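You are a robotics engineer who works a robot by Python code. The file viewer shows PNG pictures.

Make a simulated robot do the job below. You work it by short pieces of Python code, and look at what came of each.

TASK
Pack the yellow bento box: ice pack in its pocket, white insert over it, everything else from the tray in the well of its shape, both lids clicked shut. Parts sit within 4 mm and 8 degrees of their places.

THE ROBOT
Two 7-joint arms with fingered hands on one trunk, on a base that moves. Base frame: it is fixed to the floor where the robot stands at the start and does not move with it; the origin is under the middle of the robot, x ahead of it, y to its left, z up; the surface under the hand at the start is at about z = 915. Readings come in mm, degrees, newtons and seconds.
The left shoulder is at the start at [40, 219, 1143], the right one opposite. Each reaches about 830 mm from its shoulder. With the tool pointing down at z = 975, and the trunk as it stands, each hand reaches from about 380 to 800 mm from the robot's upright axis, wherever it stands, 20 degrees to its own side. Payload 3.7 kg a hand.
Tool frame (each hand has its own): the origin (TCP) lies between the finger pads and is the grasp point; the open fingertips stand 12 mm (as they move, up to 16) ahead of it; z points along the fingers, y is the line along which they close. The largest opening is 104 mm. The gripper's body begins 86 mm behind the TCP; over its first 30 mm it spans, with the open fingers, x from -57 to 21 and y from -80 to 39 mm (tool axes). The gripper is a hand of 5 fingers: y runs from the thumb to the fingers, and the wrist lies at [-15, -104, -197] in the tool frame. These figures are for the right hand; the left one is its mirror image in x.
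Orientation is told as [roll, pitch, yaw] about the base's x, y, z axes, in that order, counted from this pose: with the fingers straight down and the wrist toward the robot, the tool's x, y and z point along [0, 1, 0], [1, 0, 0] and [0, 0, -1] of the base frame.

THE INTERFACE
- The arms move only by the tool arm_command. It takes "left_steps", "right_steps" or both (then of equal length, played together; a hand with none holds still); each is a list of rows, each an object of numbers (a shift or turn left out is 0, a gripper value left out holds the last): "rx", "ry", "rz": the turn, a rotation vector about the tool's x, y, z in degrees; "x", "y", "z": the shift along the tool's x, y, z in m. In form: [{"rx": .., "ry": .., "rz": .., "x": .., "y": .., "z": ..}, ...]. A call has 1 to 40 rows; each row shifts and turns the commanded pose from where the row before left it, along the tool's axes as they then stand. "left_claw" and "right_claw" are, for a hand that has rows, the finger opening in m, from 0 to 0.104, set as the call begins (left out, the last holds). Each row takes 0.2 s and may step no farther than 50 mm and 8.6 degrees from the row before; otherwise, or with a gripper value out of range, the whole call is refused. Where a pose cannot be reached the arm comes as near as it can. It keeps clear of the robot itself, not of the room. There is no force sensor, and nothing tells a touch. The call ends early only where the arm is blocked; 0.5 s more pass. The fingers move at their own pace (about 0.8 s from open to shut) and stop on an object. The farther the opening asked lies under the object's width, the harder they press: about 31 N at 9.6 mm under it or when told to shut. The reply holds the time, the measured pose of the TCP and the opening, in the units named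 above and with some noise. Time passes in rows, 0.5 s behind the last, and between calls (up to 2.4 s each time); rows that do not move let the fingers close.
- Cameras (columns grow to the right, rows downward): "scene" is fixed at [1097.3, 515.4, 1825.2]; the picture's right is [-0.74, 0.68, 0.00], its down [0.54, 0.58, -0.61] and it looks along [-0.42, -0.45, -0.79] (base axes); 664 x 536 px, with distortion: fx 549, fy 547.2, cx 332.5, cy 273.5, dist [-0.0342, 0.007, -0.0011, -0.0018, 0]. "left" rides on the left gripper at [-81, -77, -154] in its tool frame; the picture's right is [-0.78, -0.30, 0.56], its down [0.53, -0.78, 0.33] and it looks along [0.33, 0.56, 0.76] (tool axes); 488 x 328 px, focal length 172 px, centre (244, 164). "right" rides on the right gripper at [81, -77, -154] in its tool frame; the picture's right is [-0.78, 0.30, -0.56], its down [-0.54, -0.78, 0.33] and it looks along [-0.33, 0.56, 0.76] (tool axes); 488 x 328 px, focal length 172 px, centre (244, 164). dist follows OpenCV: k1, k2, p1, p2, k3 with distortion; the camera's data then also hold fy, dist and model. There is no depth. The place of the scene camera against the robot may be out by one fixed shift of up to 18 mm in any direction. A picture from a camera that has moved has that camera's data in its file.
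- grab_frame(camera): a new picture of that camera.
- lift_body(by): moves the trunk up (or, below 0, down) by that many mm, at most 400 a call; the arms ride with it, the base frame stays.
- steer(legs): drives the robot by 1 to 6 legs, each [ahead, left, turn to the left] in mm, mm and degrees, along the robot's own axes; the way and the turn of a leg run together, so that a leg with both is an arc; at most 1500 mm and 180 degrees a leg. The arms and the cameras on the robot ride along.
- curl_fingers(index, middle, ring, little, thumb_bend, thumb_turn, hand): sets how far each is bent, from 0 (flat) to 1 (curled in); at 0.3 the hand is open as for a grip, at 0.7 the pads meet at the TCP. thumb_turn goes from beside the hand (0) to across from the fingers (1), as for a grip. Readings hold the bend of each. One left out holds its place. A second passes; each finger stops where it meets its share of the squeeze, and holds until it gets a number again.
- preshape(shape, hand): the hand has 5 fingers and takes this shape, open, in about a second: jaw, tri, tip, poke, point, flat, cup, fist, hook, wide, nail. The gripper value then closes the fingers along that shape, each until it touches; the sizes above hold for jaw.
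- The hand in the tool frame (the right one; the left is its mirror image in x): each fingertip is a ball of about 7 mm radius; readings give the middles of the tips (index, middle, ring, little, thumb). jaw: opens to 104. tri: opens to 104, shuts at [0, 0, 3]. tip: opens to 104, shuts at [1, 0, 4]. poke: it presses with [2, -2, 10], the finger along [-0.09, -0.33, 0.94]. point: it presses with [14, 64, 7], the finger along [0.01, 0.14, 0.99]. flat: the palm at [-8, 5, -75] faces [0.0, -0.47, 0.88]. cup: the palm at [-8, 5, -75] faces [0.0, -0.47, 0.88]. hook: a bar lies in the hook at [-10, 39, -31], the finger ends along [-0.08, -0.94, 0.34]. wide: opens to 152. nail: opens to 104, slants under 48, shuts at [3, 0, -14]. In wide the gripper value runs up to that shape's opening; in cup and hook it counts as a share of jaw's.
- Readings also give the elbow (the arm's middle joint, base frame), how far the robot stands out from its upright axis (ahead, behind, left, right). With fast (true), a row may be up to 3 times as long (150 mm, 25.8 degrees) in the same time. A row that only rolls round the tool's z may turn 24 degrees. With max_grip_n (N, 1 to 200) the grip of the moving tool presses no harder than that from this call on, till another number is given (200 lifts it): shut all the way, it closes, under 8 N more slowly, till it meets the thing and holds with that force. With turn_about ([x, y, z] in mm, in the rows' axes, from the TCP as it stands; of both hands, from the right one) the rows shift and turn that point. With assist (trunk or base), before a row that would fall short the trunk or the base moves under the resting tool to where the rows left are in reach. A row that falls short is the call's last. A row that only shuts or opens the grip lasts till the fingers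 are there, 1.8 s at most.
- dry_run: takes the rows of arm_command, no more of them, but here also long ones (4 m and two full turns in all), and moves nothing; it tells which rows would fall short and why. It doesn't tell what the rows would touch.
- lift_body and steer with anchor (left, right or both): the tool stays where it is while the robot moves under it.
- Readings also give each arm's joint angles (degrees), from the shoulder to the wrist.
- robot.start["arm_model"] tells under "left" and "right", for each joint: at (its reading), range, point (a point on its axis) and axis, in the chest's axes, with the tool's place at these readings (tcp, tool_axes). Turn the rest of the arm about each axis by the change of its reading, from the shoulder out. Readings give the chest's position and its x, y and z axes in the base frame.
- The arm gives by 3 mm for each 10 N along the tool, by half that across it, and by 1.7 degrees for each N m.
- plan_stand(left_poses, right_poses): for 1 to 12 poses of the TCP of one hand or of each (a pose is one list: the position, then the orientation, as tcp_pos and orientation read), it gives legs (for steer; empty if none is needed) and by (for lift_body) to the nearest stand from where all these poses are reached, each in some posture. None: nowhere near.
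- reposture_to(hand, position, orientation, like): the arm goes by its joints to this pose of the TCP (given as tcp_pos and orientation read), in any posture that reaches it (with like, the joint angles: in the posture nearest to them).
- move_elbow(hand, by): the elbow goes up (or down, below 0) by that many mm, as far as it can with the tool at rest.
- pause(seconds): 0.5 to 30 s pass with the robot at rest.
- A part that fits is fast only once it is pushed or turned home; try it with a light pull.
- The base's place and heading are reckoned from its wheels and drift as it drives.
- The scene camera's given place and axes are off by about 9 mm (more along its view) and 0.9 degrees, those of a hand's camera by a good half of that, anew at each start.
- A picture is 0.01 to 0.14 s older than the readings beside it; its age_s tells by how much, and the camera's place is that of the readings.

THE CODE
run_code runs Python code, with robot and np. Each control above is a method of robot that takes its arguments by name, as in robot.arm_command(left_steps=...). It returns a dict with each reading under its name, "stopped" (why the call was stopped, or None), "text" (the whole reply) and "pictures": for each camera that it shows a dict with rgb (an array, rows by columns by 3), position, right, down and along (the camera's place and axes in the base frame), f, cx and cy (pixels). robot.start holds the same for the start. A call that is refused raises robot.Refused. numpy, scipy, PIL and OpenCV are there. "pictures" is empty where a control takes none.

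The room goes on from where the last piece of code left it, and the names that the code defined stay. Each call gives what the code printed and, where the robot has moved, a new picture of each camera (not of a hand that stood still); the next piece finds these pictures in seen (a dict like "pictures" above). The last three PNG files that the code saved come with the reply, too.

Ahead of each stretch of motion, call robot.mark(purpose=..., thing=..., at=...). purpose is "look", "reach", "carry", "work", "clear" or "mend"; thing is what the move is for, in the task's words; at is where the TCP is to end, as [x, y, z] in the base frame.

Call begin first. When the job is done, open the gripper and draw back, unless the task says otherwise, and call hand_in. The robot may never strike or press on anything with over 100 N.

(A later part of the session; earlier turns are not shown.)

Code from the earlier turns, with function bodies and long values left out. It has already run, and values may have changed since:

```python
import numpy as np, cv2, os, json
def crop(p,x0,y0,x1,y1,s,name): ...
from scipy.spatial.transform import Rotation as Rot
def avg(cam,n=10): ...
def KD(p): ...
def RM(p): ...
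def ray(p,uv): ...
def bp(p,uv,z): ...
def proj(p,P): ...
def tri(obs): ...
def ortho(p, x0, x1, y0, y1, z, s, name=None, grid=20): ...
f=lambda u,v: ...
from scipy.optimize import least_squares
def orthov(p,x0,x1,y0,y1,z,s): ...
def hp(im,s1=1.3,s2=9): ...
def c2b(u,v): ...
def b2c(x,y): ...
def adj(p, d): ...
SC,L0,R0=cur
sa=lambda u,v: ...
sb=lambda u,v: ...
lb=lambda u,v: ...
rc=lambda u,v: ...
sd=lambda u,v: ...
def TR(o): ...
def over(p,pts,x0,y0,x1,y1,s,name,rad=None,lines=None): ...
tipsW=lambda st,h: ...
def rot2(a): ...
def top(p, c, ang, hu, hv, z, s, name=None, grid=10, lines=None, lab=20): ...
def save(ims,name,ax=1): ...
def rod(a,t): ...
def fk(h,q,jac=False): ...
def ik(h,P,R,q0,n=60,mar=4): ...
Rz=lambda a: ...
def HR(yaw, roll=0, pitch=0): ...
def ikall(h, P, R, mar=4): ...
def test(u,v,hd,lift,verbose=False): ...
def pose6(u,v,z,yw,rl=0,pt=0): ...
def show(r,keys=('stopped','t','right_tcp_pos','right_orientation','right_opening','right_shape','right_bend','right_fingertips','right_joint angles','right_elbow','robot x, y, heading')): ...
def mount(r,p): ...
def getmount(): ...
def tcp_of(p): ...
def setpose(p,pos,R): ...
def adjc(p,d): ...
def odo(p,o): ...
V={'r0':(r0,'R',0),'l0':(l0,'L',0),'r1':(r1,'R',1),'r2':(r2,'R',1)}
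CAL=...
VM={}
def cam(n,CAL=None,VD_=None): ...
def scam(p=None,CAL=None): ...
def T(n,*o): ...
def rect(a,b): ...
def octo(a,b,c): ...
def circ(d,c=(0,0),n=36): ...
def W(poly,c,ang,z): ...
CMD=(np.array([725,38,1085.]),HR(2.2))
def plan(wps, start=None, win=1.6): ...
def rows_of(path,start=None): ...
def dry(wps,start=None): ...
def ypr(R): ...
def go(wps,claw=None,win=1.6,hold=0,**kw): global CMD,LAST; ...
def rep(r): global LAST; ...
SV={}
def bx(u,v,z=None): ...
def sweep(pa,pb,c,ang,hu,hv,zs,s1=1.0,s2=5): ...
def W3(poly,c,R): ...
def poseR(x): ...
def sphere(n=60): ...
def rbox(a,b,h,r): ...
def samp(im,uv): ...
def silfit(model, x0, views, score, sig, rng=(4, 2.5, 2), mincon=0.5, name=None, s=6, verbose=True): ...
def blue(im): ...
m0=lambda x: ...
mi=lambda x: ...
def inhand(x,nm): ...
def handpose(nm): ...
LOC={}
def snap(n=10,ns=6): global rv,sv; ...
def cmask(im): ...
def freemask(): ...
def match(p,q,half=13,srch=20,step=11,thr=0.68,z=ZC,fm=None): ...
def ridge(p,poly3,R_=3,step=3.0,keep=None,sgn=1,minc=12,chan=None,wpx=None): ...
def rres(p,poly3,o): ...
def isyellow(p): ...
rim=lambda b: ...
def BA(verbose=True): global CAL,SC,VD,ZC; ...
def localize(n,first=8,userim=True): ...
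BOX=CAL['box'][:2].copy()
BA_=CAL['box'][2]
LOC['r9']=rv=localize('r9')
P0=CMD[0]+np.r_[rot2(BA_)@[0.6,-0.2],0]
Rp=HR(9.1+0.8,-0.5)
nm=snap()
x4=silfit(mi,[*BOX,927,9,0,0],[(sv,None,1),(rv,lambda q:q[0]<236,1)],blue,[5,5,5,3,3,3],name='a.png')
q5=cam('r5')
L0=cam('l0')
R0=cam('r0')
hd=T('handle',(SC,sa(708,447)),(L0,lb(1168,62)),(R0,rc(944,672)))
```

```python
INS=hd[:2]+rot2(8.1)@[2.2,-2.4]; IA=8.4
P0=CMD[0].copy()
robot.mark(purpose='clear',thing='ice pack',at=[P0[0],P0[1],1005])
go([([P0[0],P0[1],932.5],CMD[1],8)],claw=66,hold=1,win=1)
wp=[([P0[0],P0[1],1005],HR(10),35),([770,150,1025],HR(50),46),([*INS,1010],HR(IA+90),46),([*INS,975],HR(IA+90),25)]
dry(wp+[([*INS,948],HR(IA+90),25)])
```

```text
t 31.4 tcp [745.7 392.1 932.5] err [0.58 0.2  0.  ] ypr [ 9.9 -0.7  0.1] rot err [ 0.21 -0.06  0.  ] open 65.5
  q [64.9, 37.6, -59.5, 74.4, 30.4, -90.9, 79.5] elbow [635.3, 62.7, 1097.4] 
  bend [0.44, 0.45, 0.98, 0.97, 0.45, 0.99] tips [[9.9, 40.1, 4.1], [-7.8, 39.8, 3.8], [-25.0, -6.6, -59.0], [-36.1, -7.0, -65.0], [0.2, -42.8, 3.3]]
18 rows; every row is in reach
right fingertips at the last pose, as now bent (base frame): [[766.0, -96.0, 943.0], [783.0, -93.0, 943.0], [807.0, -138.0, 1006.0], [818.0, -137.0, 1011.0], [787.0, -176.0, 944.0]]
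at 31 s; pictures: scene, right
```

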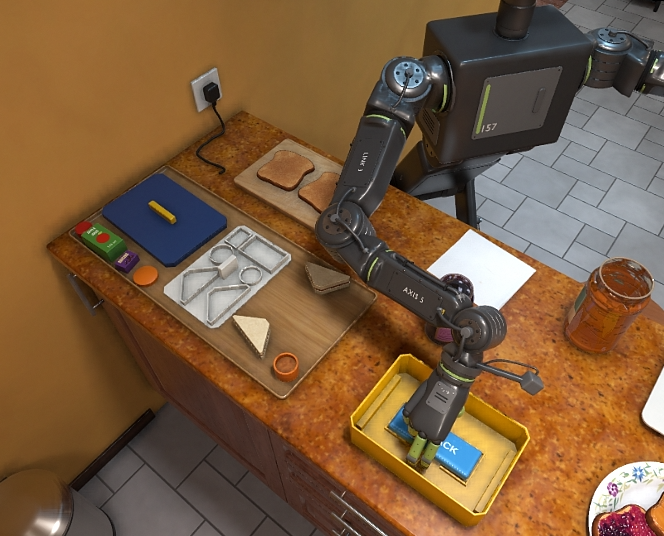

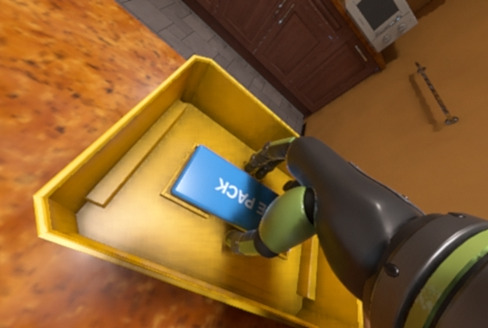

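```python
robot.mark(purpose='reach',thing='white insert',at=[*INS,948])
go(wp); nm=snap()
xc=silfit(mi,[*BOX,929,9,0,0],[(sv,None,1)],blue,[5,5,.01,3,.01,.01]); print('ice in box',rot2(-BA_)@(xc[:2]-BOX),xc[3]-BA_)
top(sv,BOX,BA_,95,135,932,4,'b.png',lines=[rect(55,150)])
over(rv,tipsW(LAST,'right'),100,60,360,300,5,'a.png',7,lines=[W(octo(235.,157.,11),INS,IA,921.5),W(rect(44,12),INS,IA,956)]);
```

```text
t 35.2 tcp [ 779.6 -131.3  972.7] err [-1.    3.02 -2.3 ] ypr [98.3  0.2 -0. ] rot err [ 0.03 -0.2  -0.1 ] open 65.2
  q [79.4, 123.0, -93.3, 85.7, 134.5, -71.1, -84.7] elbow [536.2, -329.8, 1226.0] 
  bend [0.44, 0.45, 0.95, 0.96, 0.46, 0.99] tips [[9.9, 40.1, 4.1], [-7.8, 39.8, 3.8], [-24.6, -7.2, -54.8], [-35.4, -8.9, -62.3], [0.2, -41.8, 1.8]]
r11 tex 293 0.15 rim 173 0.16 d [-3.58  0.46 -2.33  0.03 -0.01  0.13]
r11 tcp in map [ 778.78 -134.66  972.37] err [-1.81 -0.34 -2.63] rot [ 0.11 -0.18 -0.23]
fit [744.07 391.53 929.    10.07   0.    -0.  ] n [247] med 1.88
ice in box [-0.49 -0.46] 0.9452149674763248
at 35 s; pictures: scene, right, b.png, a.png
```

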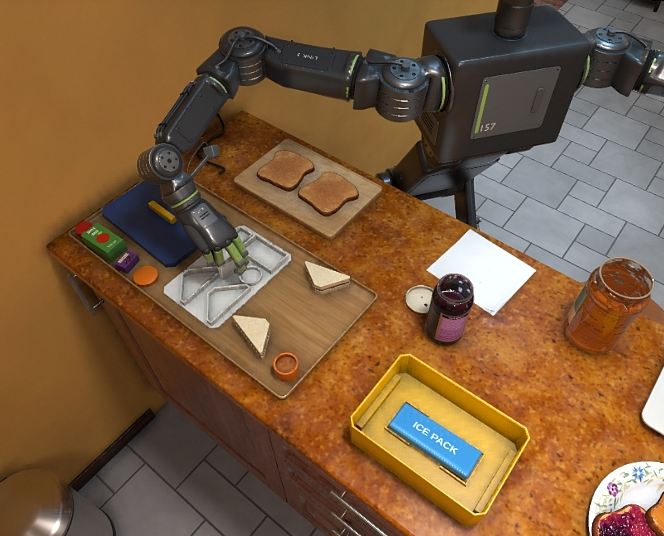

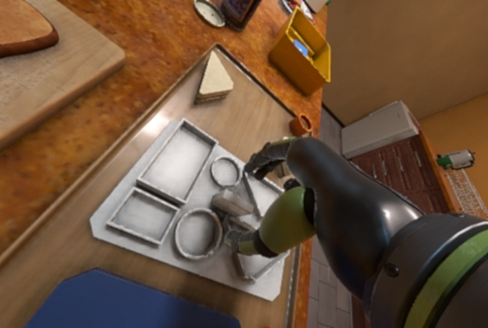

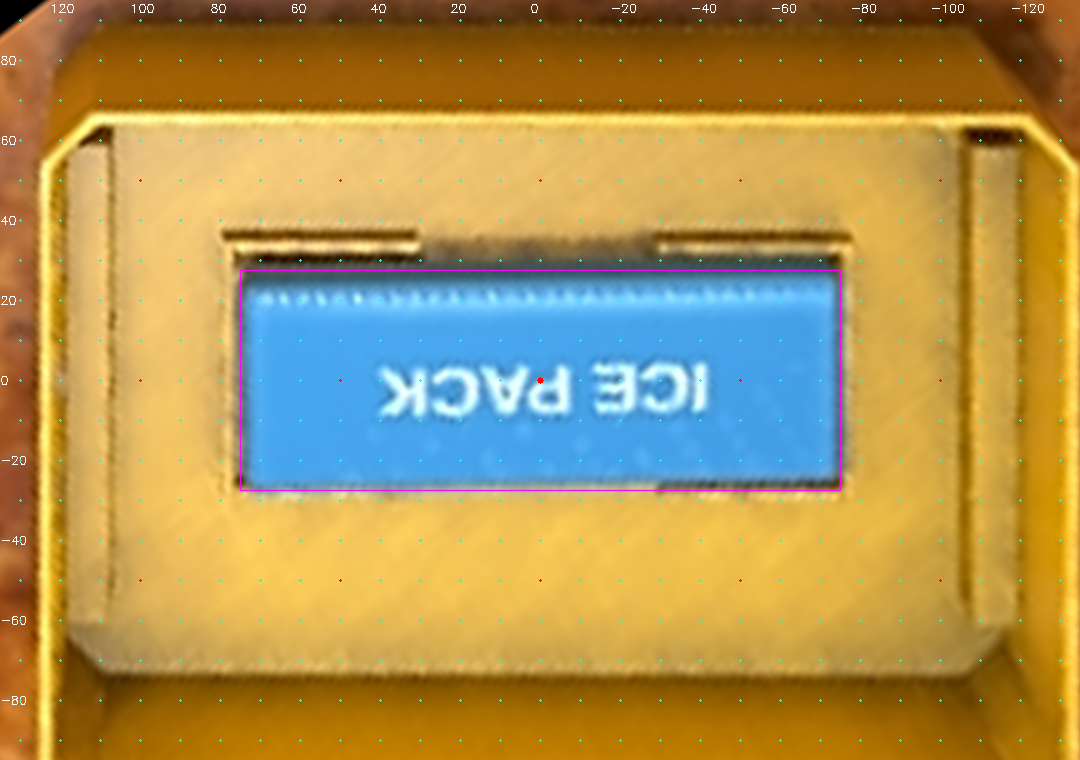

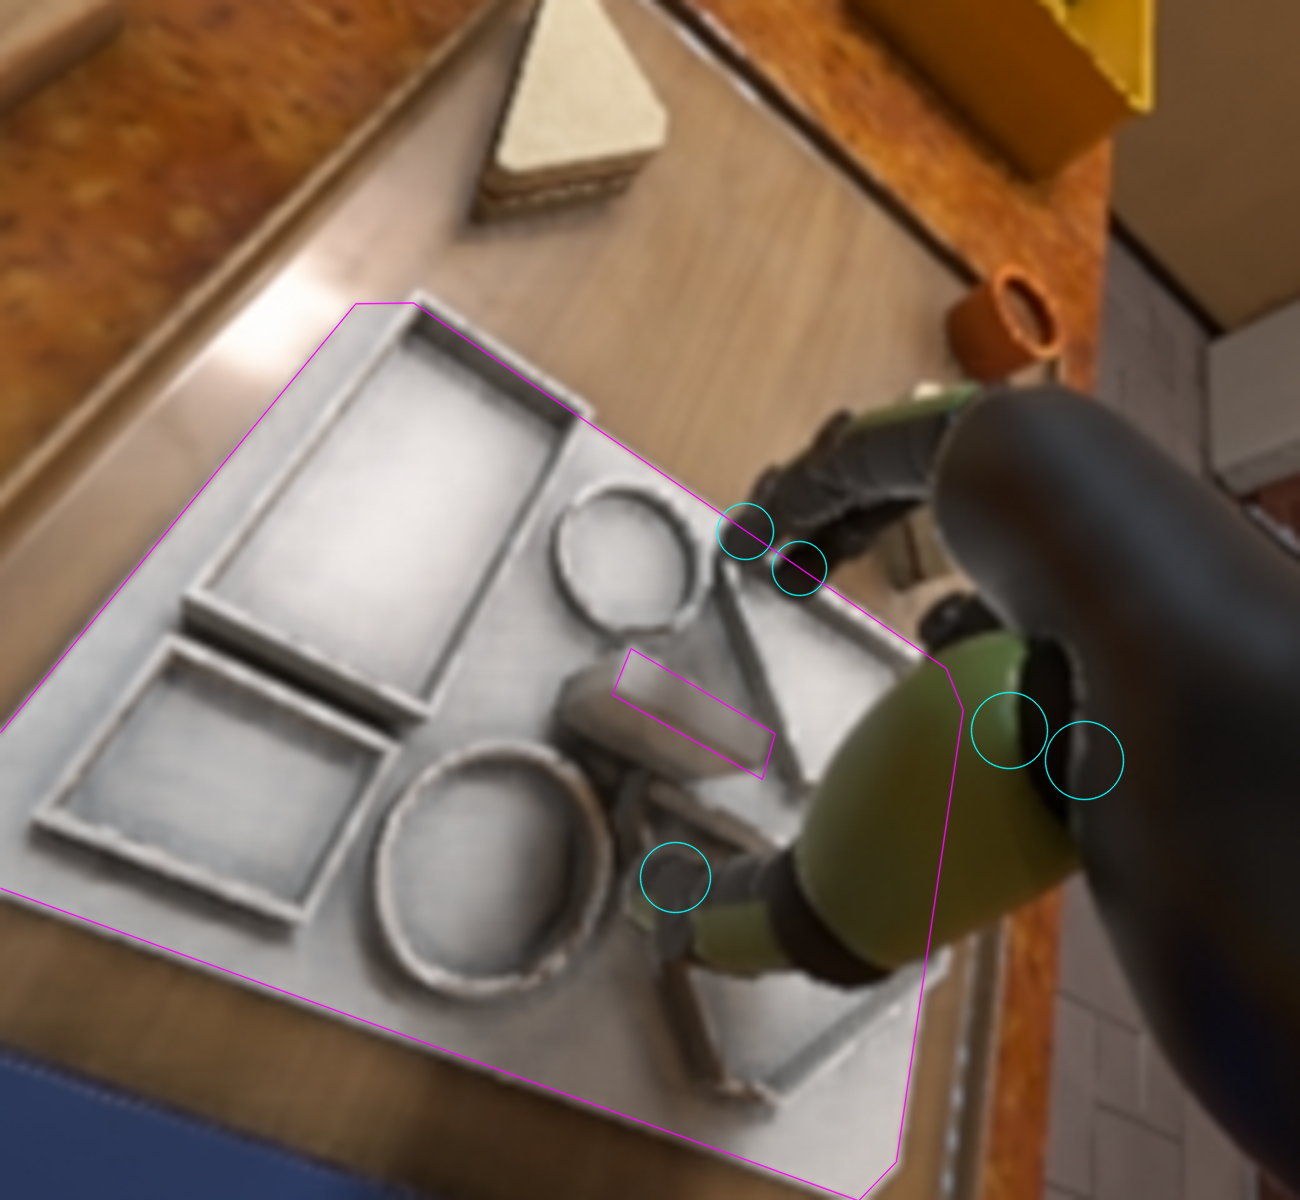

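```python
for n in ('r5','r9','r10'): VM.pop(n,None)
BA()
P,R=tcp_of(V['r11'][0]); print(P,LAST['right_tcp_pos'],getmount()[0])
```

```text
sc [-4.1  15.13 -9.29  0.14 -0.27  0.5 ] +- [1.29 1.23 1.66 0.02 0.07 0.08]
R [-1.79 -3.55 -2.52  0.14 -0.03  0.22] +- [0.59 0.67 1.12 0.07 0.07 0.09]
L [ 3.7   1.27 -3.26  0.31 -0.23 -0.07] +- [1.59 1.41 1.39 0.15 0.14 0.16]
o0 [1.17 9.95 0.95] +- [1.17 1.34 0.13]
z [914.62] +- [1.01]
box [744.56 392.14   9.07 981.95 163.97 242.26  10.8 ] +- [0.86 0.8  0.11 1.01 0.29 0.38 0.28]
   r0 [ 0.15 -0.2  -0.06 -0.02 -0.04  0.02] 
   l0 [ 0.11  0.06 -0.12  0.02 -0.02 -0.01] (np.float64(0.11), 114)
   r1 [ 0.78  0.08 -0.38 -0.06  0.01 -0.  ] (np.float64(0.12), 51)
   r2 [-1.18 -0.1   0.2  -0.02  0.04 -0.08] (np.float64(0.2), 79)
   r3 [ 0.35  0.35 -0.85  0.    0.05  0.04] (np.float64(0.05), 20)
   r4 [-0.91 -0.33  0.08  0.06 -0.01  0.02] 
   r5 [-0.57 -2.34  0.36 -0.16  0.02 -0.09] (np.float64(0.12), 125)
   r6 [ 1.22  0.31  0.1   0.02  0.06 -0.09] (np.float64(0.07), 32)
   r7 [-0.24 -0.31  0.05  0.   -0.    0.02] (np.float64(0.06), 16)
   r8 [-0.66 -0.2   0.75  0.03 -0.04 -0.11] (np.float64(0.11), 38)
   r9 [ 0.2   0.54  0.02  0.08 -0.02  0.15] (np.float64(0.13), 127)
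   r10 [ 0.14 -0.06 -0.86  0.08 -0.03  0.15] (np.float64(0.15), 122)
   r11 [-2.66  0.45 -2.37  0.01 -0.06  0.06] (np.float64(0.12), 173)
[ 781.82 -131.53  972.82] [779.6, -131.3, 972.7] [  81.53  -76.8  -154.22]
at 35 s; pictures: none, as the robot has not moved
```

```python
BOX=CAL['box'][:2].copy(); BA_=CAL['box'][2]
Pg=np.r_[INS+[1.5,1.5],949]
go([(Pg,HR(IA+90),11)],claw=30)
go([],claw=0,hold=1,max_grip_n=25); nm=snap()
over(rv,tipsW(LAST,'right'),70,70,330,310,5,'a.png',7,lines=[W(octo(235.,157.,11),INS,IA,921.5),W(rect(44,12),INS,IA,956)]);
over(sv,None,150,190,310,340,7,'b.png',7,lines=[W(octo(235.,157.,11),INS,IA,921.5),W(rect(44,12),INS,IA,956)]);
```

```text
t 36.5 tcp [ 783.7 -131.2  949. ] err [1.6  1.62 0.  ] ypr [98.2  0.2 -0. ] rot err [ 0.03 -0.2  -0.2 ] open 30.2
  q [80.9, 121.6, -97.8, 84.6, 134.8, -68.5, -86.8] elbow [542.5, -327.8, 1222.2] 
  bend [0.62, 0.62, 0.96, 0.97, 0.59, 1.0] tips [[8.3, 18.2, 3.5], [-9.4, 18.3, 2.7], [-25.0, -7.1, -56.8], [-35.4, -9.0, -63.1], [1.1, -17.9, 0.9]]
t 38.5 tcp [ 782.2 -130.3  949. ] err [0.1  2.52 0.  ] ypr [98.2  0.3 -0. ] rot err [ 0.04 -0.3  -0.2 ] open 3.9
  q [81.0, 121.6, -97.8, 84.7, 134.8, -68.3, -86.8] elbow [542.5, -327.8, 1222.2] 
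  bend [0.68, 0.68, 1.0, 1.0, 0.66, 1.0] tips [[10.8, 7.9, 4.1], [-7.3, 9.3, 4.5], [-25.3, -7.5, -63.2], [-35.7, -8.2, -68.7], [0.1, -12.6, 3.3]]
r12 tex 217 0.17 rim 160 0.1 d [-1.72  0.36 -0.88 -0.03  0.07  0.06]
r12 tcp in map [ 781.89 -132.24  949.39] err [-0.21  0.58  0.39] rot [ 0.03 -0.26 -0.3 ]
at 39 s; pictures: scene, right, a.png, b.png
```

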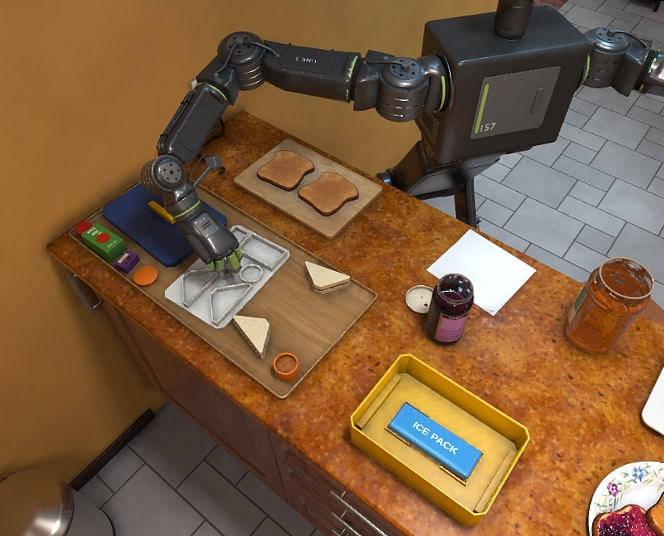

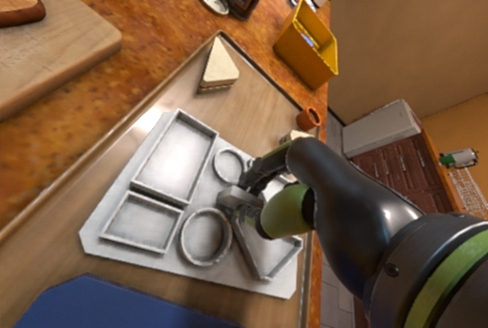

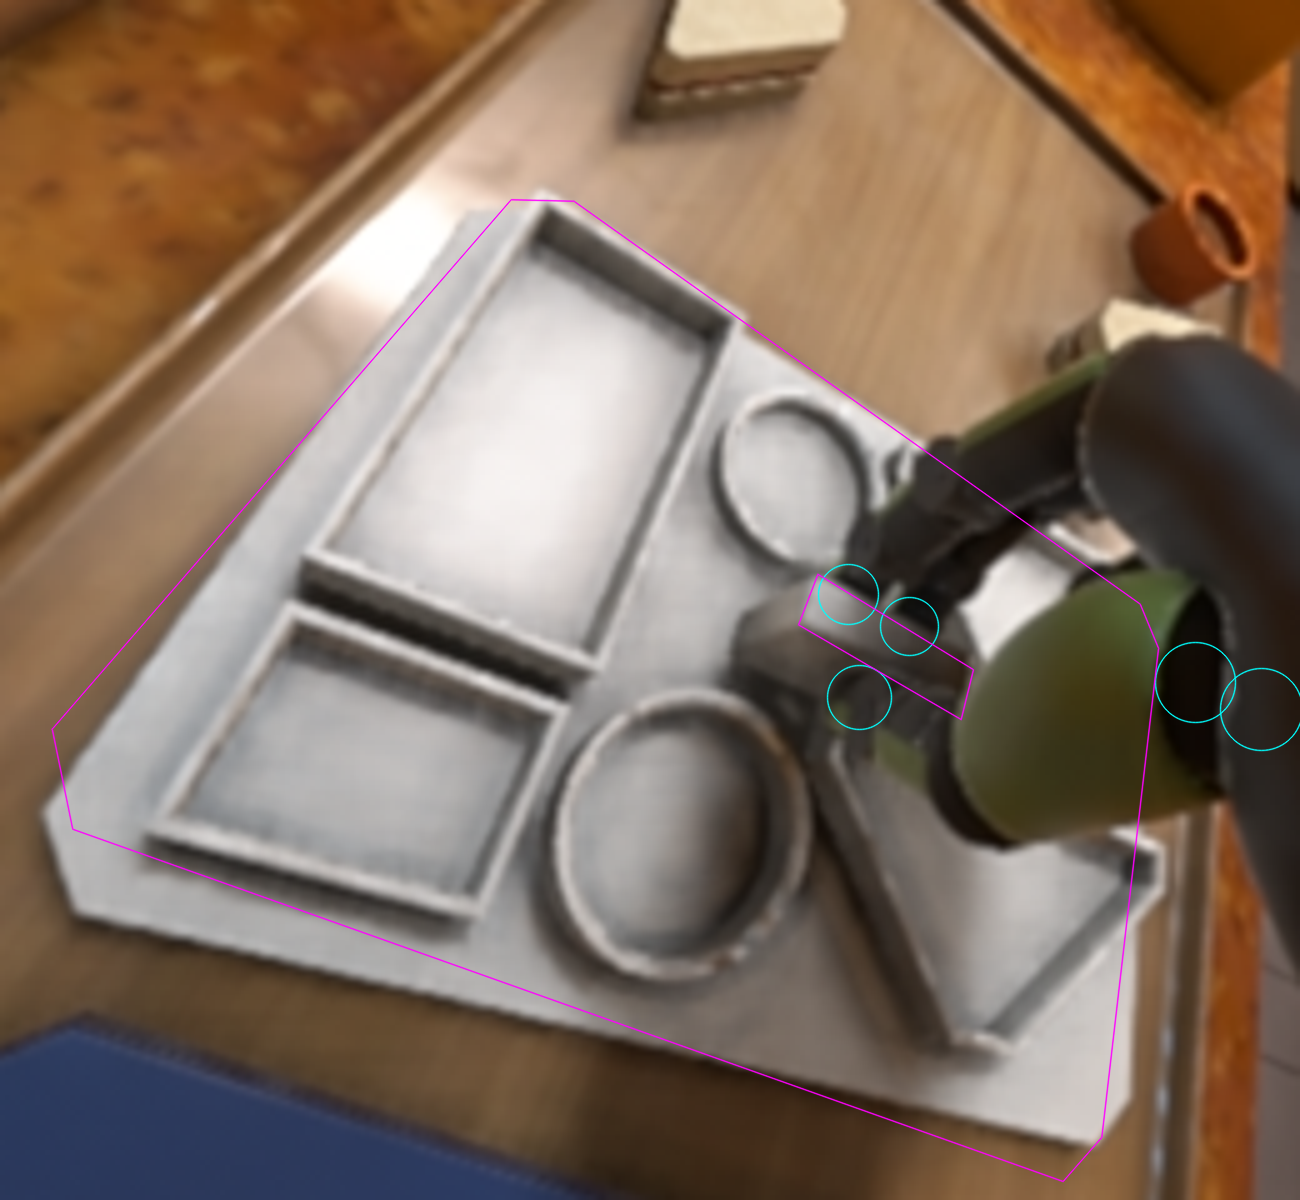

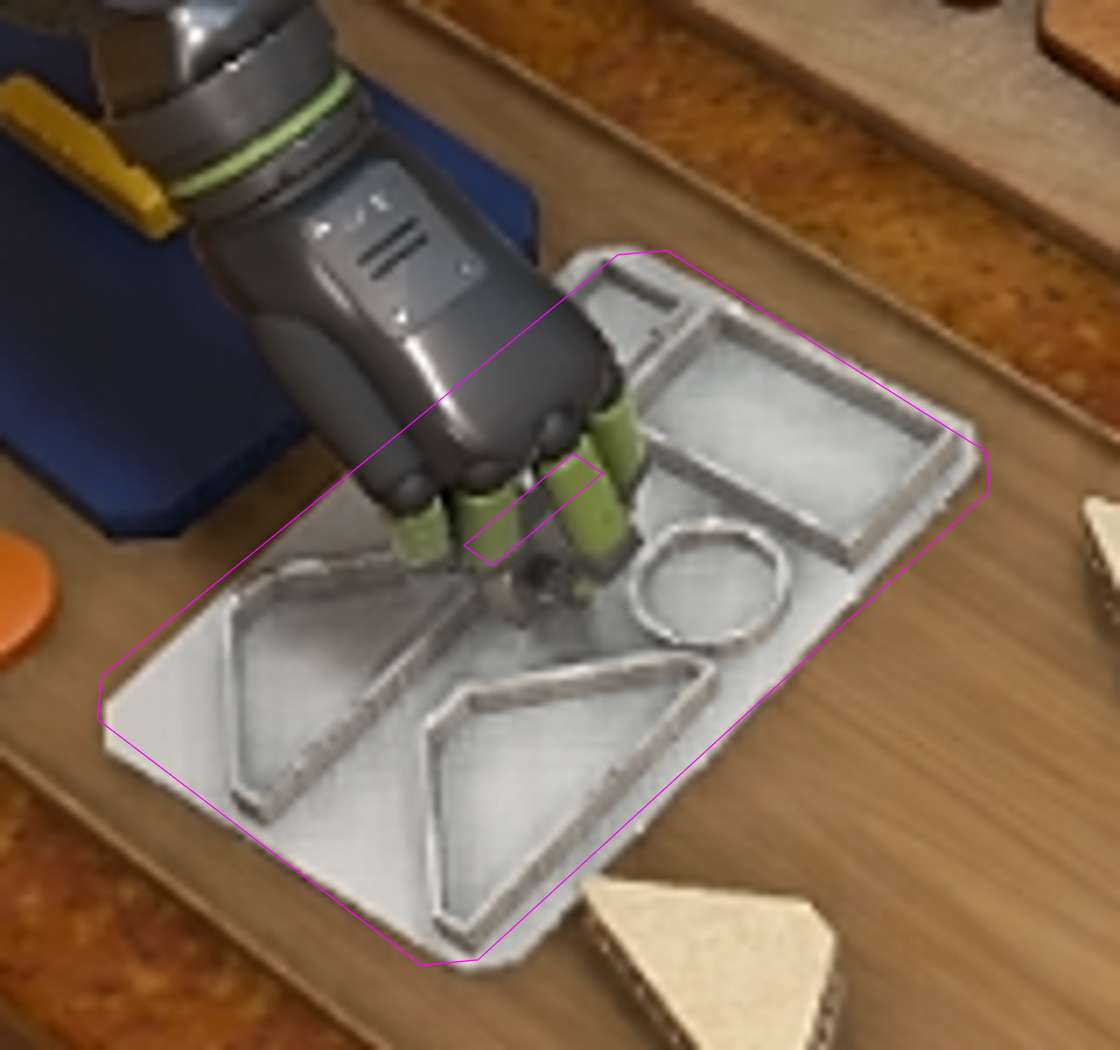

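```python
def tri6(a0,b0,L,e,H,wa): # long side at b0, apex toward -b
    return np.array([[a0+L/2,b0],[a0+L/2,b0-e],[a0+wa/2,b0-H],[a0-wa/2,b0-H],[a0-L/2,b0-e],[a0-L/2,b0],[a0+L/2,b0]])
def wells(g):
    return [tri6(g[0],g[1],*g[4:8]),tri6(g[2],g[3],*g[4:8]),circ(g[10],g[8:10],24),circ(g[13],g[11:13],24),rect(*g[16:18])+g[14:16],rect(*g[20:22])+g[18:20]]
G0=np.array([58,65.5,58,-10,107.5,8.5,53.5,18, -20.3,45,45, -23.3,-43,50, -80,21.7,51.5,92.5, -77.5,-48.5,48.5,32, 10.5])
def insw(x,g):  # x: pose of the plate's top centre
    return [np.c_[w,np.full(len(w),g[22])]@poseR(x).T+x[:3] for w in wells(g)]
def notHand(p):
    h=cv2.cvtColor(p['rgb'],cv2.COLOR_RGB2HSV); m=((h[...,1]<70)&(h[...,2]>95)).astype(np.uint8)
    m=cv2.morphologyEx(m,cv2.MORPH_CLOSE,np.ones((3,3))); return lambda q:m[int(round(q[1])),int(round(q[0]))]>0
def insfit(x0,views,g=None,fitg=False,sig=(5,5,5,5,5,5),rng=(4,2.5,1.5),name=None,use=range(6)):
    g=(G if g is None else g).copy(); x=np.array(x0,float); g0=g.copy()
    for R_ in rng:
        obs=[[ridge(p,w,R_=R_*min(1.6,max(.6,p['f']/np.dot(x[:3]-p['position'],p['along']))),keep=notHand(p),minc=9,step=2.5) if i in use else np.zeros((0,6)) for i,w in enumerate(insw(x,g))] for p in views]
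        def res(y):
            gg=y[6:] if fitg else g; ws=insw(y[:6],gg)
            r=[rres(p,w,o)/0.4 for p,ob in zip(views,obs) for w,o in zip(ws,ob) if len(o)]
            return np.concatenate(r+[(y[:6]-x0)/np.array(sig)]+([(gg-g0)/3] if fitg else []))
        s=least_squares(res,np.r_[x,g] if fitg else x,loss='cauchy'); x=s.x[:6]; g=s.x[6:] if fitg else g
    print('ins',x,'n',[sum(len(o) for o in ob) for ob in obs],'med',np.median(np.abs(s.fun)).round(2))
    if name: save([view(p,insw(x,g)+[W3(octo(235.,157.,11),x[:3],poseR(x))],[o[:,4:6] for o in ob]) for p,ob in zip(views[:2],obs)],name)
    return (x,g) if fitg else x
def view(p,lines,dots=(),S=720,box=None,pad=10):
    uv=np.concatenate([proj(p,l) for l in lines]) if box is None else proj(p,box)
    c=(uv.min(0)+uv.max(0))/2; h=max(np.ptp(uv,axis=0))/2+pad; sc=S/(2*h)
    M=np.array([[sc,0,S/2-sc*c[0]],[0,sc,S/2-sc*c[1]]]); im=cv2.warpAffine(p['rgb'],M,(S,S),flags=cv2.INTER_CUBIC)
    f=lambda a:np.round((a@M[:,:2].T+M[:,2])*16).astype(np.int32)
    for l in lines: cv2.polylines(im,[f(proj(p,l))],False,(255,0,255),1,cv2.LINE_AA,4)
    for d in dots:
        for q in f(np.array(d).reshape(-1,2)): cv2.circle(im,tuple(q),18,(0,200,0),-1,cv2.LINE_AA,4)
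    return im
xI0,G=insfit([*INS,921.5,IA,0,0],[LOC['r11'],SC,cam('l0'),cam('r2')],G0,True,sig=(.001,.001,.001,1,.001,.001),name='a.png'); print(G)
xI=insfit([*(INS+[0,1]),921.5,IA+4,0,0],[LOC['r12'],SV['r12']],rng=(6,4,2.5,1.5),name='b.png')
```

```text
ins [ 780.6  -134.32  921.5     8.59    0.      0.  ] n [210, 282, 237, 115] med 0.49
[ 59.29  66.88  59.01  -9.39 105.84  10.63  54.94  17.92 -20.67  46.14
  43.57 -22.84 -42.34  49.8  -78.6   24.49  54.65  91.95 -79.09 -48.57
  48.86  34.65  12.34]
ins [ 780.91 -134.07  922.27   13.22   -0.03    0.16] n [216, 234] med 0.48
at 39 s; pictures: a.png, b.png
```

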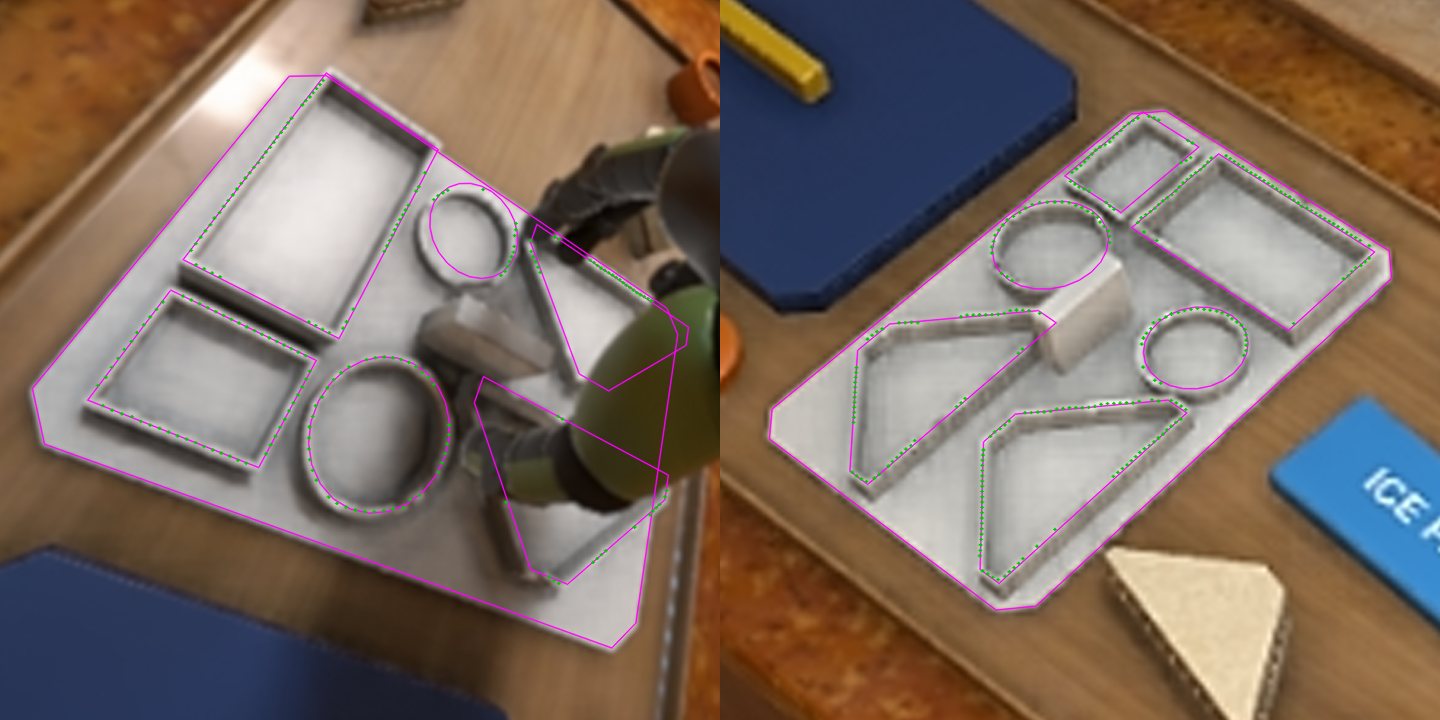

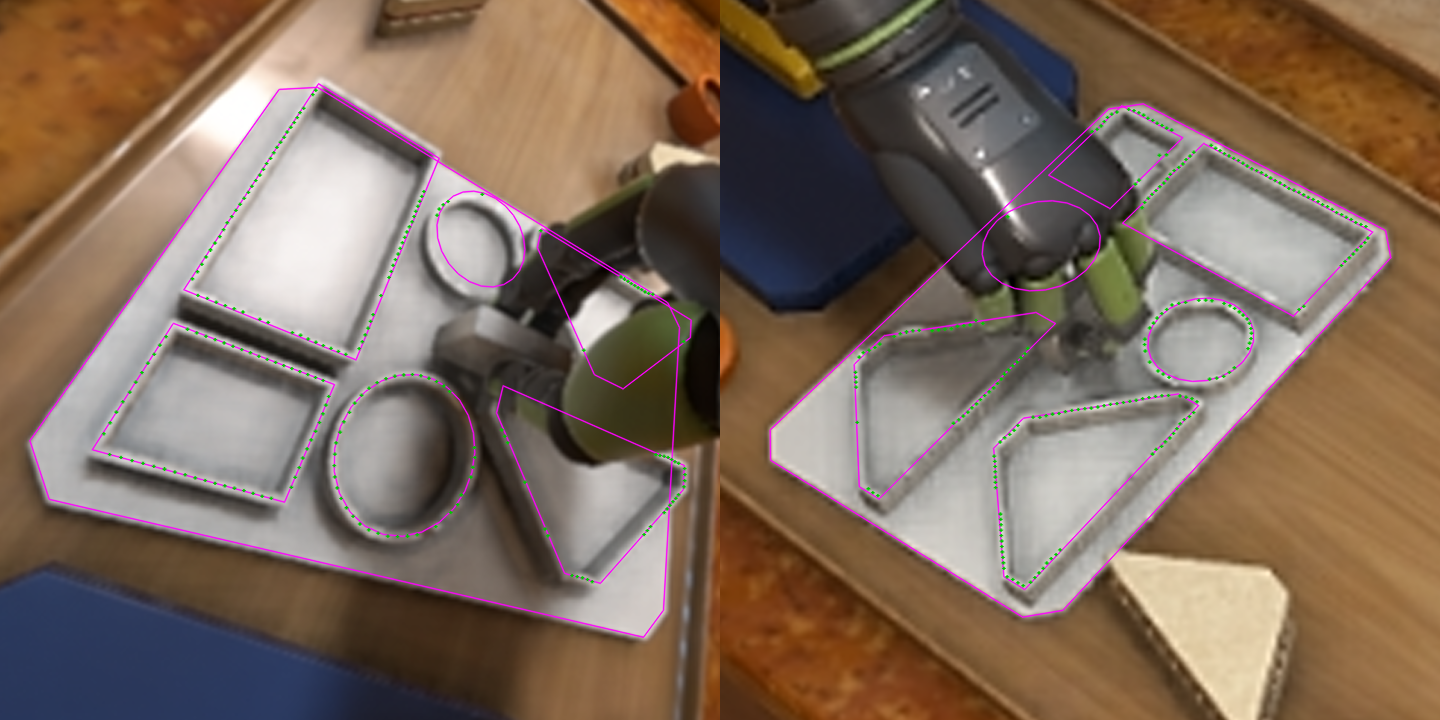

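```python
def insw(x,g): return [np.c_[w,np.full(len(w),g[22+i])]@poseR(x).T+x[:3] for i,w in enumerate(wells(g))]
G1=np.r_[G[:22],12.3,12.3,7,12.3,12.3,12.3]; G1[8:10]=[-22,43]
xI0,G=insfit([*INS,921.5,IA,0,0],[LOC['r11'],SC,cam('l0'),cam('r2')],G1,True,sig=(.001,.001,.001,1,.001,.001),name='b.png'); print(G)
xI=insfit(xI,[LOC['r12'],SV['r12']],rng=(2.5,1.5))
def rel(x,nm):
    P,R=handpose(nm); return R.T@(x[:3]-P),R.T@poseR(x)
def pred(rl,nm):
    P,R=handpose(nm); Ro=R@rl[1]; e=Rot.from_matrix(Ro).as_euler('xyz',degrees=True)
    yaw=e[2]; e2=Rot.from_matrix(Rz(-yaw)@Ro).as_euler('xyz',degrees=True); return np.r_[P+R@rl[0],yaw,e2[0],e2[1]]
def handfor(rl,pos,yaw):
    R=Rz(yaw)@rl[1].T; return np.array(pos)-R@rl[0],R
rI=rel(xI,'r12'); print(rI[0])
robot.mark(purpose='carry',thing='white insert',at=list(bx(0,0,966)))
go([(Pg+[0,0,12],HR(IA+90),10),(Pg+[0,0,65],HR(IA+90),25)]); nm=snap()
xI=insfit(pred(rI,nm),[rv,sv],rng=(6,4,2.5,1.5),name='a.png'); rI=rel(xI,nm); print(rI[0])
```

```text
ins [ 780.6  -134.32  921.5     8.57   -0.      0.  ] n [233, 294, 260, 129] med 0.4
[ 59.25  66.93  59.03  -9.53 105.91  10.62  54.76  18.2  -20.46  44.77
  44.55 -22.72 -42.4   50.02 -78.75  25.91  53.75  91.78 -79.   -48.34
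  49.34  35.06  12.53  12.07   9.82  11.8   14.26  10.45]
ins [ 780.92 -134.12  922.23   13.29   -0.24   -0.02] n [244, 236] med 0.38
[ 1.34 -1.73 27.15]
t 40.1 tcp [ 782.1 -133.  1012.5] err [ 0.   -0.18 -1.5 ] ypr [98.2  0.2 -0.1] rot err [-0.07 -0.21 -0.2 ] open 3.8
  q [77.5, 124.0, -85.6, 85.8, 133.9, -76.0, -80.8] elbow [533.7, -332.0, 1240.9] 
  bend [0.68, 0.69, 1.0, 1.0, 0.66, 1.0] tips [[10.8, 7.9, 4.1], [-8.8, 8.9, 4.2], [-26.0, -4.6, -66.3], [-37.1, -5.2, -70.3], [0.1, -12.6, 3.3]]
r13 tex 391 0.14 rim 159 0.16 d [-1.97  0.96 -1.51 -0.07  0.13 -0.01]
r13 tcp in map [ 780.38 -134.66 1013.14] err [-1.71 -1.83 -0.86] rot [-0.04 -0.24 -0.28]
ins [ 779.5  -136.61  985.89   12.27   -0.88    0.27] n [228, 240] med 0.33
[ 1.26 -1.78 27.25]
at 40 s; pictures: scene, right, b.png, a.png
```

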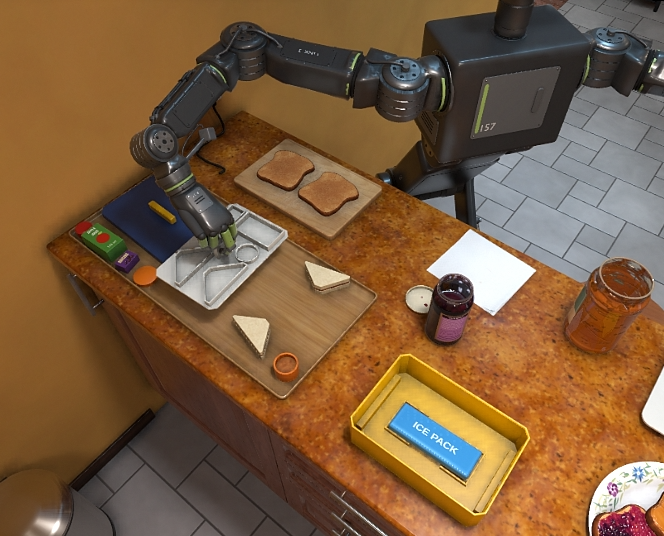

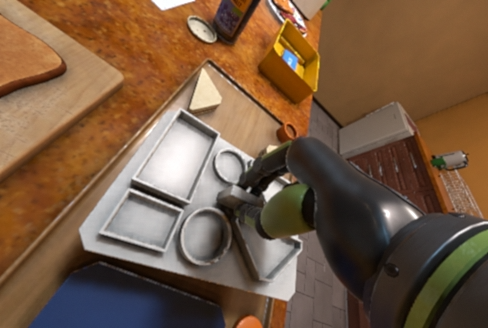

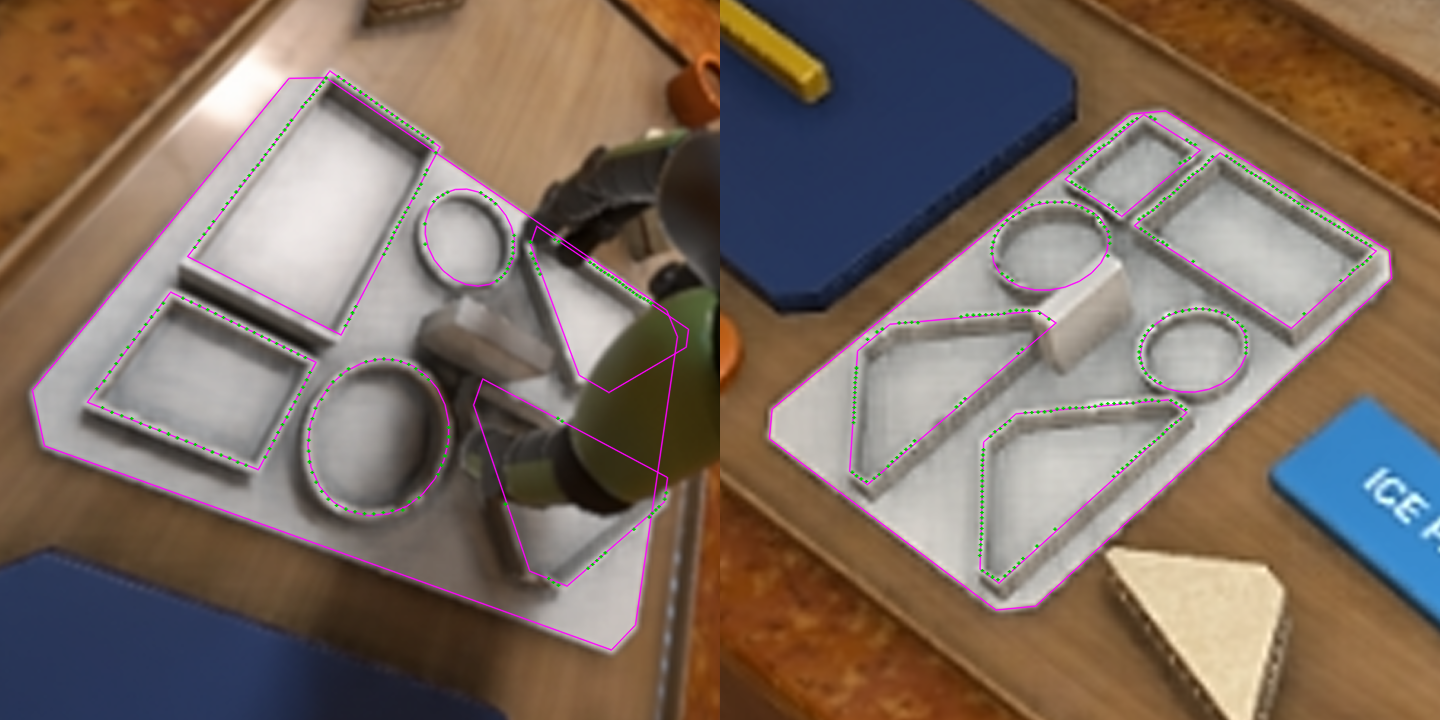

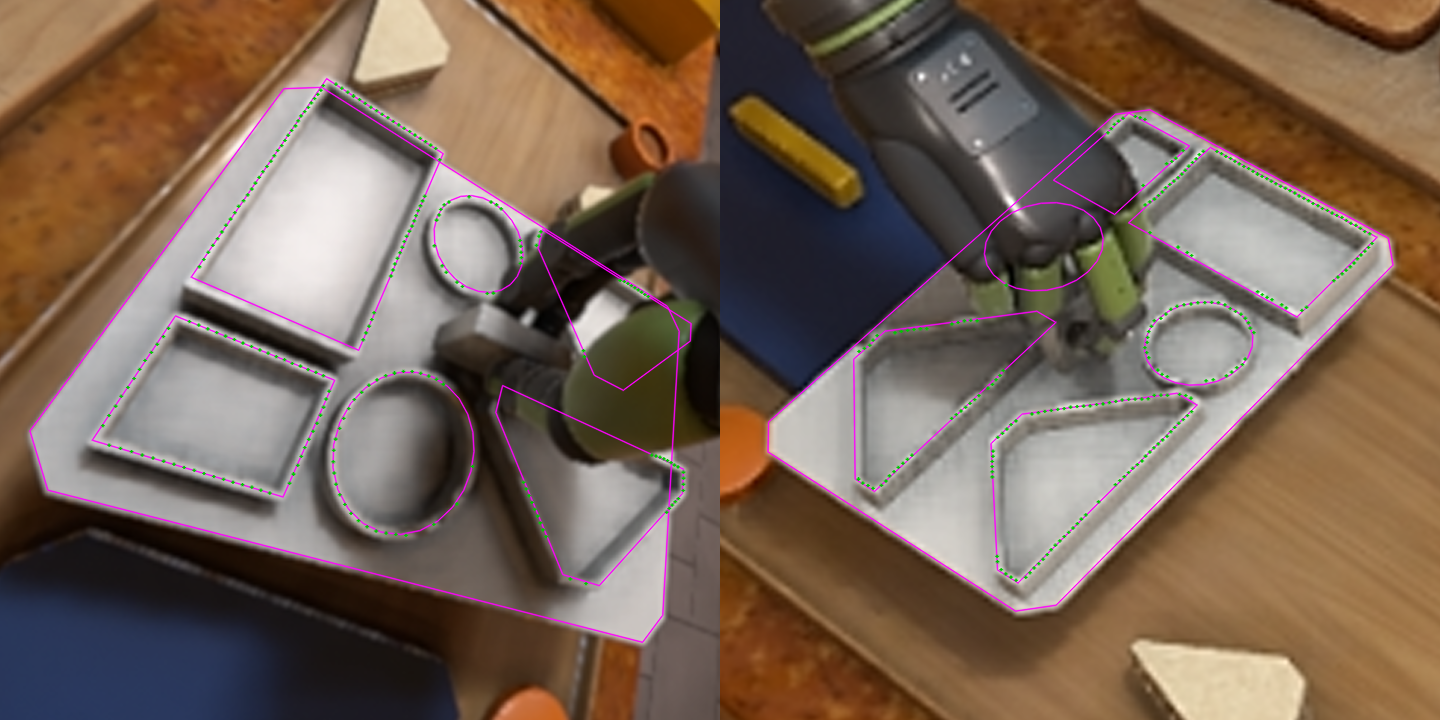

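```python
Ph,Rh=handfor(rI,[*BOX,995],BA_-90); print(Ph,ypr(Rh))
wp=[([790,-70,1035],HR(80),40,7),([780,200,1040],HR(15),42,7),(Ph+[0,-5,15],Rh,36),(Ph,Rh,12)]
dry(wp)
go(wp); nm=snap()
xI=insfit(pred(rI,nm),[rv,sv],rng=(6,4,2.5,1.5),name='a.png'); rI=rel(xI,nm); print(rI[0],'in box',rot2(-BA_)@(xI[:2]-BOX),xI[3]+90-BA_)
```

```text
[ 746.03  391.21 1022.28] [4.92 0.43 0.82]
21 rows; every row is in reach
right fingertips at the last pose, as now bent (base frame): [[754.0, 403.0, 1018.0], [757.0, 383.0, 1018.0], [743.0, 365.0, 1088.0], [744.0, 354.0, 1092.0], [735.0, 390.0, 1018.0]]
t 45.5 tcp [ 748.9  389.2 1021.3] err [ 2.87 -2.01 -0.98] ypr [4.8 0.5 0.9] rot err [-0.06 -0.08 -0.12] open 3.9
  q [67.9, 31.5, -44.2, 73.8, 20.2, -106.6, 70.5] elbow [623.1, 95.8, 1105.6] 
  bend [0.7, 0.7, 1.0, 1.0, 0.66, 1.0] tips [[2.9, 6.9, 4.4], [-7.4, 7.5, 3.5], [-26.0, -4.6, -66.3], [-37.1, -5.2, -70.3], [-4.0, -13.5, 3.3]]
r14 tex 27 0.43 rim 81 0.38 d [-1.43 -0.26  2.69 -0.11 -0.07  0.45]
r14 tcp in map [ 748.62  390.08 1018.98] err [ 2.59 -1.13 -3.31] rot [ 0.25 -0.   -0.44]
ins [745.71 385.16 991.96 -81.45  -0.73  -3.59] n [178, 234] med 0.59
[-4.59 -3.68 26.98] in box [ 0.04 -7.07] -0.5207878033063267
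at 46 s; pictures: scene, right, a.png
```

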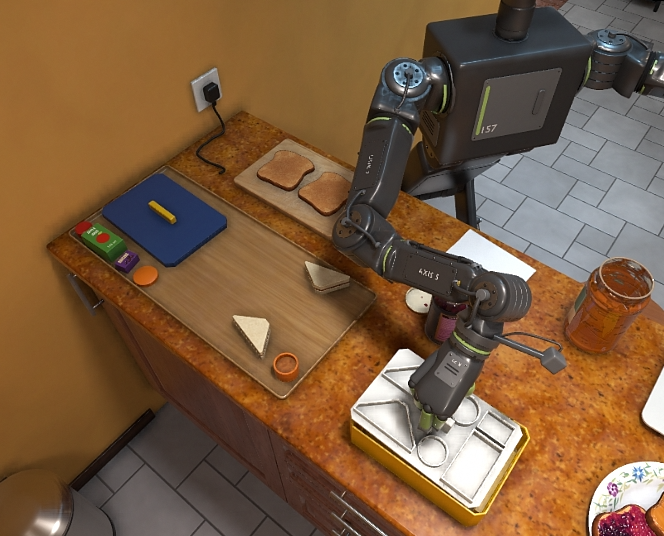

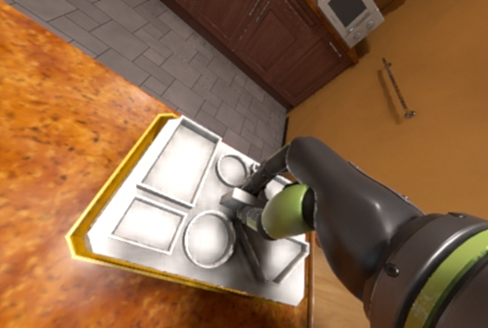

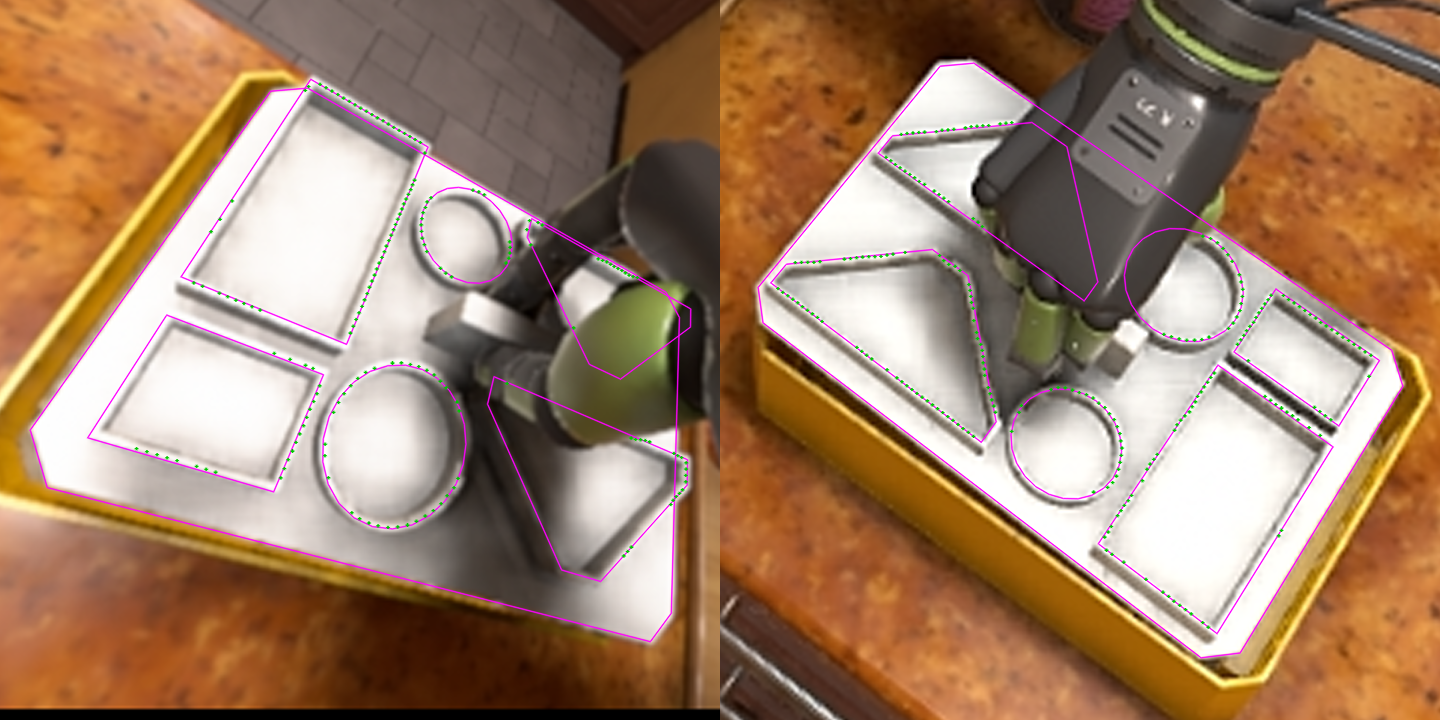

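```python
def white(im):
    mx=im.max(2)+8; mn=im.min(2); return np.clip((mn/mx-0.42)/0.36,0,1)*np.clip((mx-50)/40,0,1)
def insM(a,b,c):
    o=octo(a,b,c)[:-1]; return np.r_[np.c_[o,np.zeros(8)],np.c_[o,np.full(8,-3.)],np.concatenate([np.c_[w,np.full(len(w),G[22+i])] for i,w in enumerate(wells(G))])]
xs=silfit(lambda x:insM(x[6],x[7],x[8])@poseR(x).T+x[:3],[*INS,921.5,8.57,0,0,235,157,11],[(SC,None,1),(LOC['r11'],lambda q:q[0]<235 or q[1]>262,1),(cam('l0'),None,1)],white,[3,3,1,1,.01,.01,3,3,2],name='b.png')
INSM=insM(*xs[6:9]); mI=lambda x:INSM@poseR(x).T+x[:3]
xo=silfit(mI,xI,[(sv,None,1),(rv,lambda q:q[0]<200 or q[1]>270,1)],white,[5]*6,name='a.png')
print('in box',rot2(-BA_)@(xo[:2]-BOX),xo[3]+90-BA_)
def boxfit(p,b0=None):
    b=CAL['box'].copy() if b0 is None else b0.copy()
    for R_ in (5,2):
        o=ridge(p,rim(b),R_=R_,keep=isyellow(p)); s=least_squares(lambda y:rres(p,rim(np.r_[y,b[3:]]),o)/.3,b[:3],loss='cauchy'); b[:3]=s.x
    print('box',b[:3],'moved',b[:3]-CAL['box'][:3],len(o)); return b
boxfit(sv);
```

```text
fit [ 780.68 -134.69  922.15    8.43    0.      0.1   236.19  159.23   11.15] n [334, 273, 209] med 0.58
fit [746.66 384.86 995.08 -81.85   0.51  -3.13] n [423, 371] med 0.61
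in box [ 0.93 -7.53] -0.9215073018803039
box [744.94 392.36   8.95] moved [ 0.38  0.22 -0.12] 132
at 46 s; pictures: a.png
```

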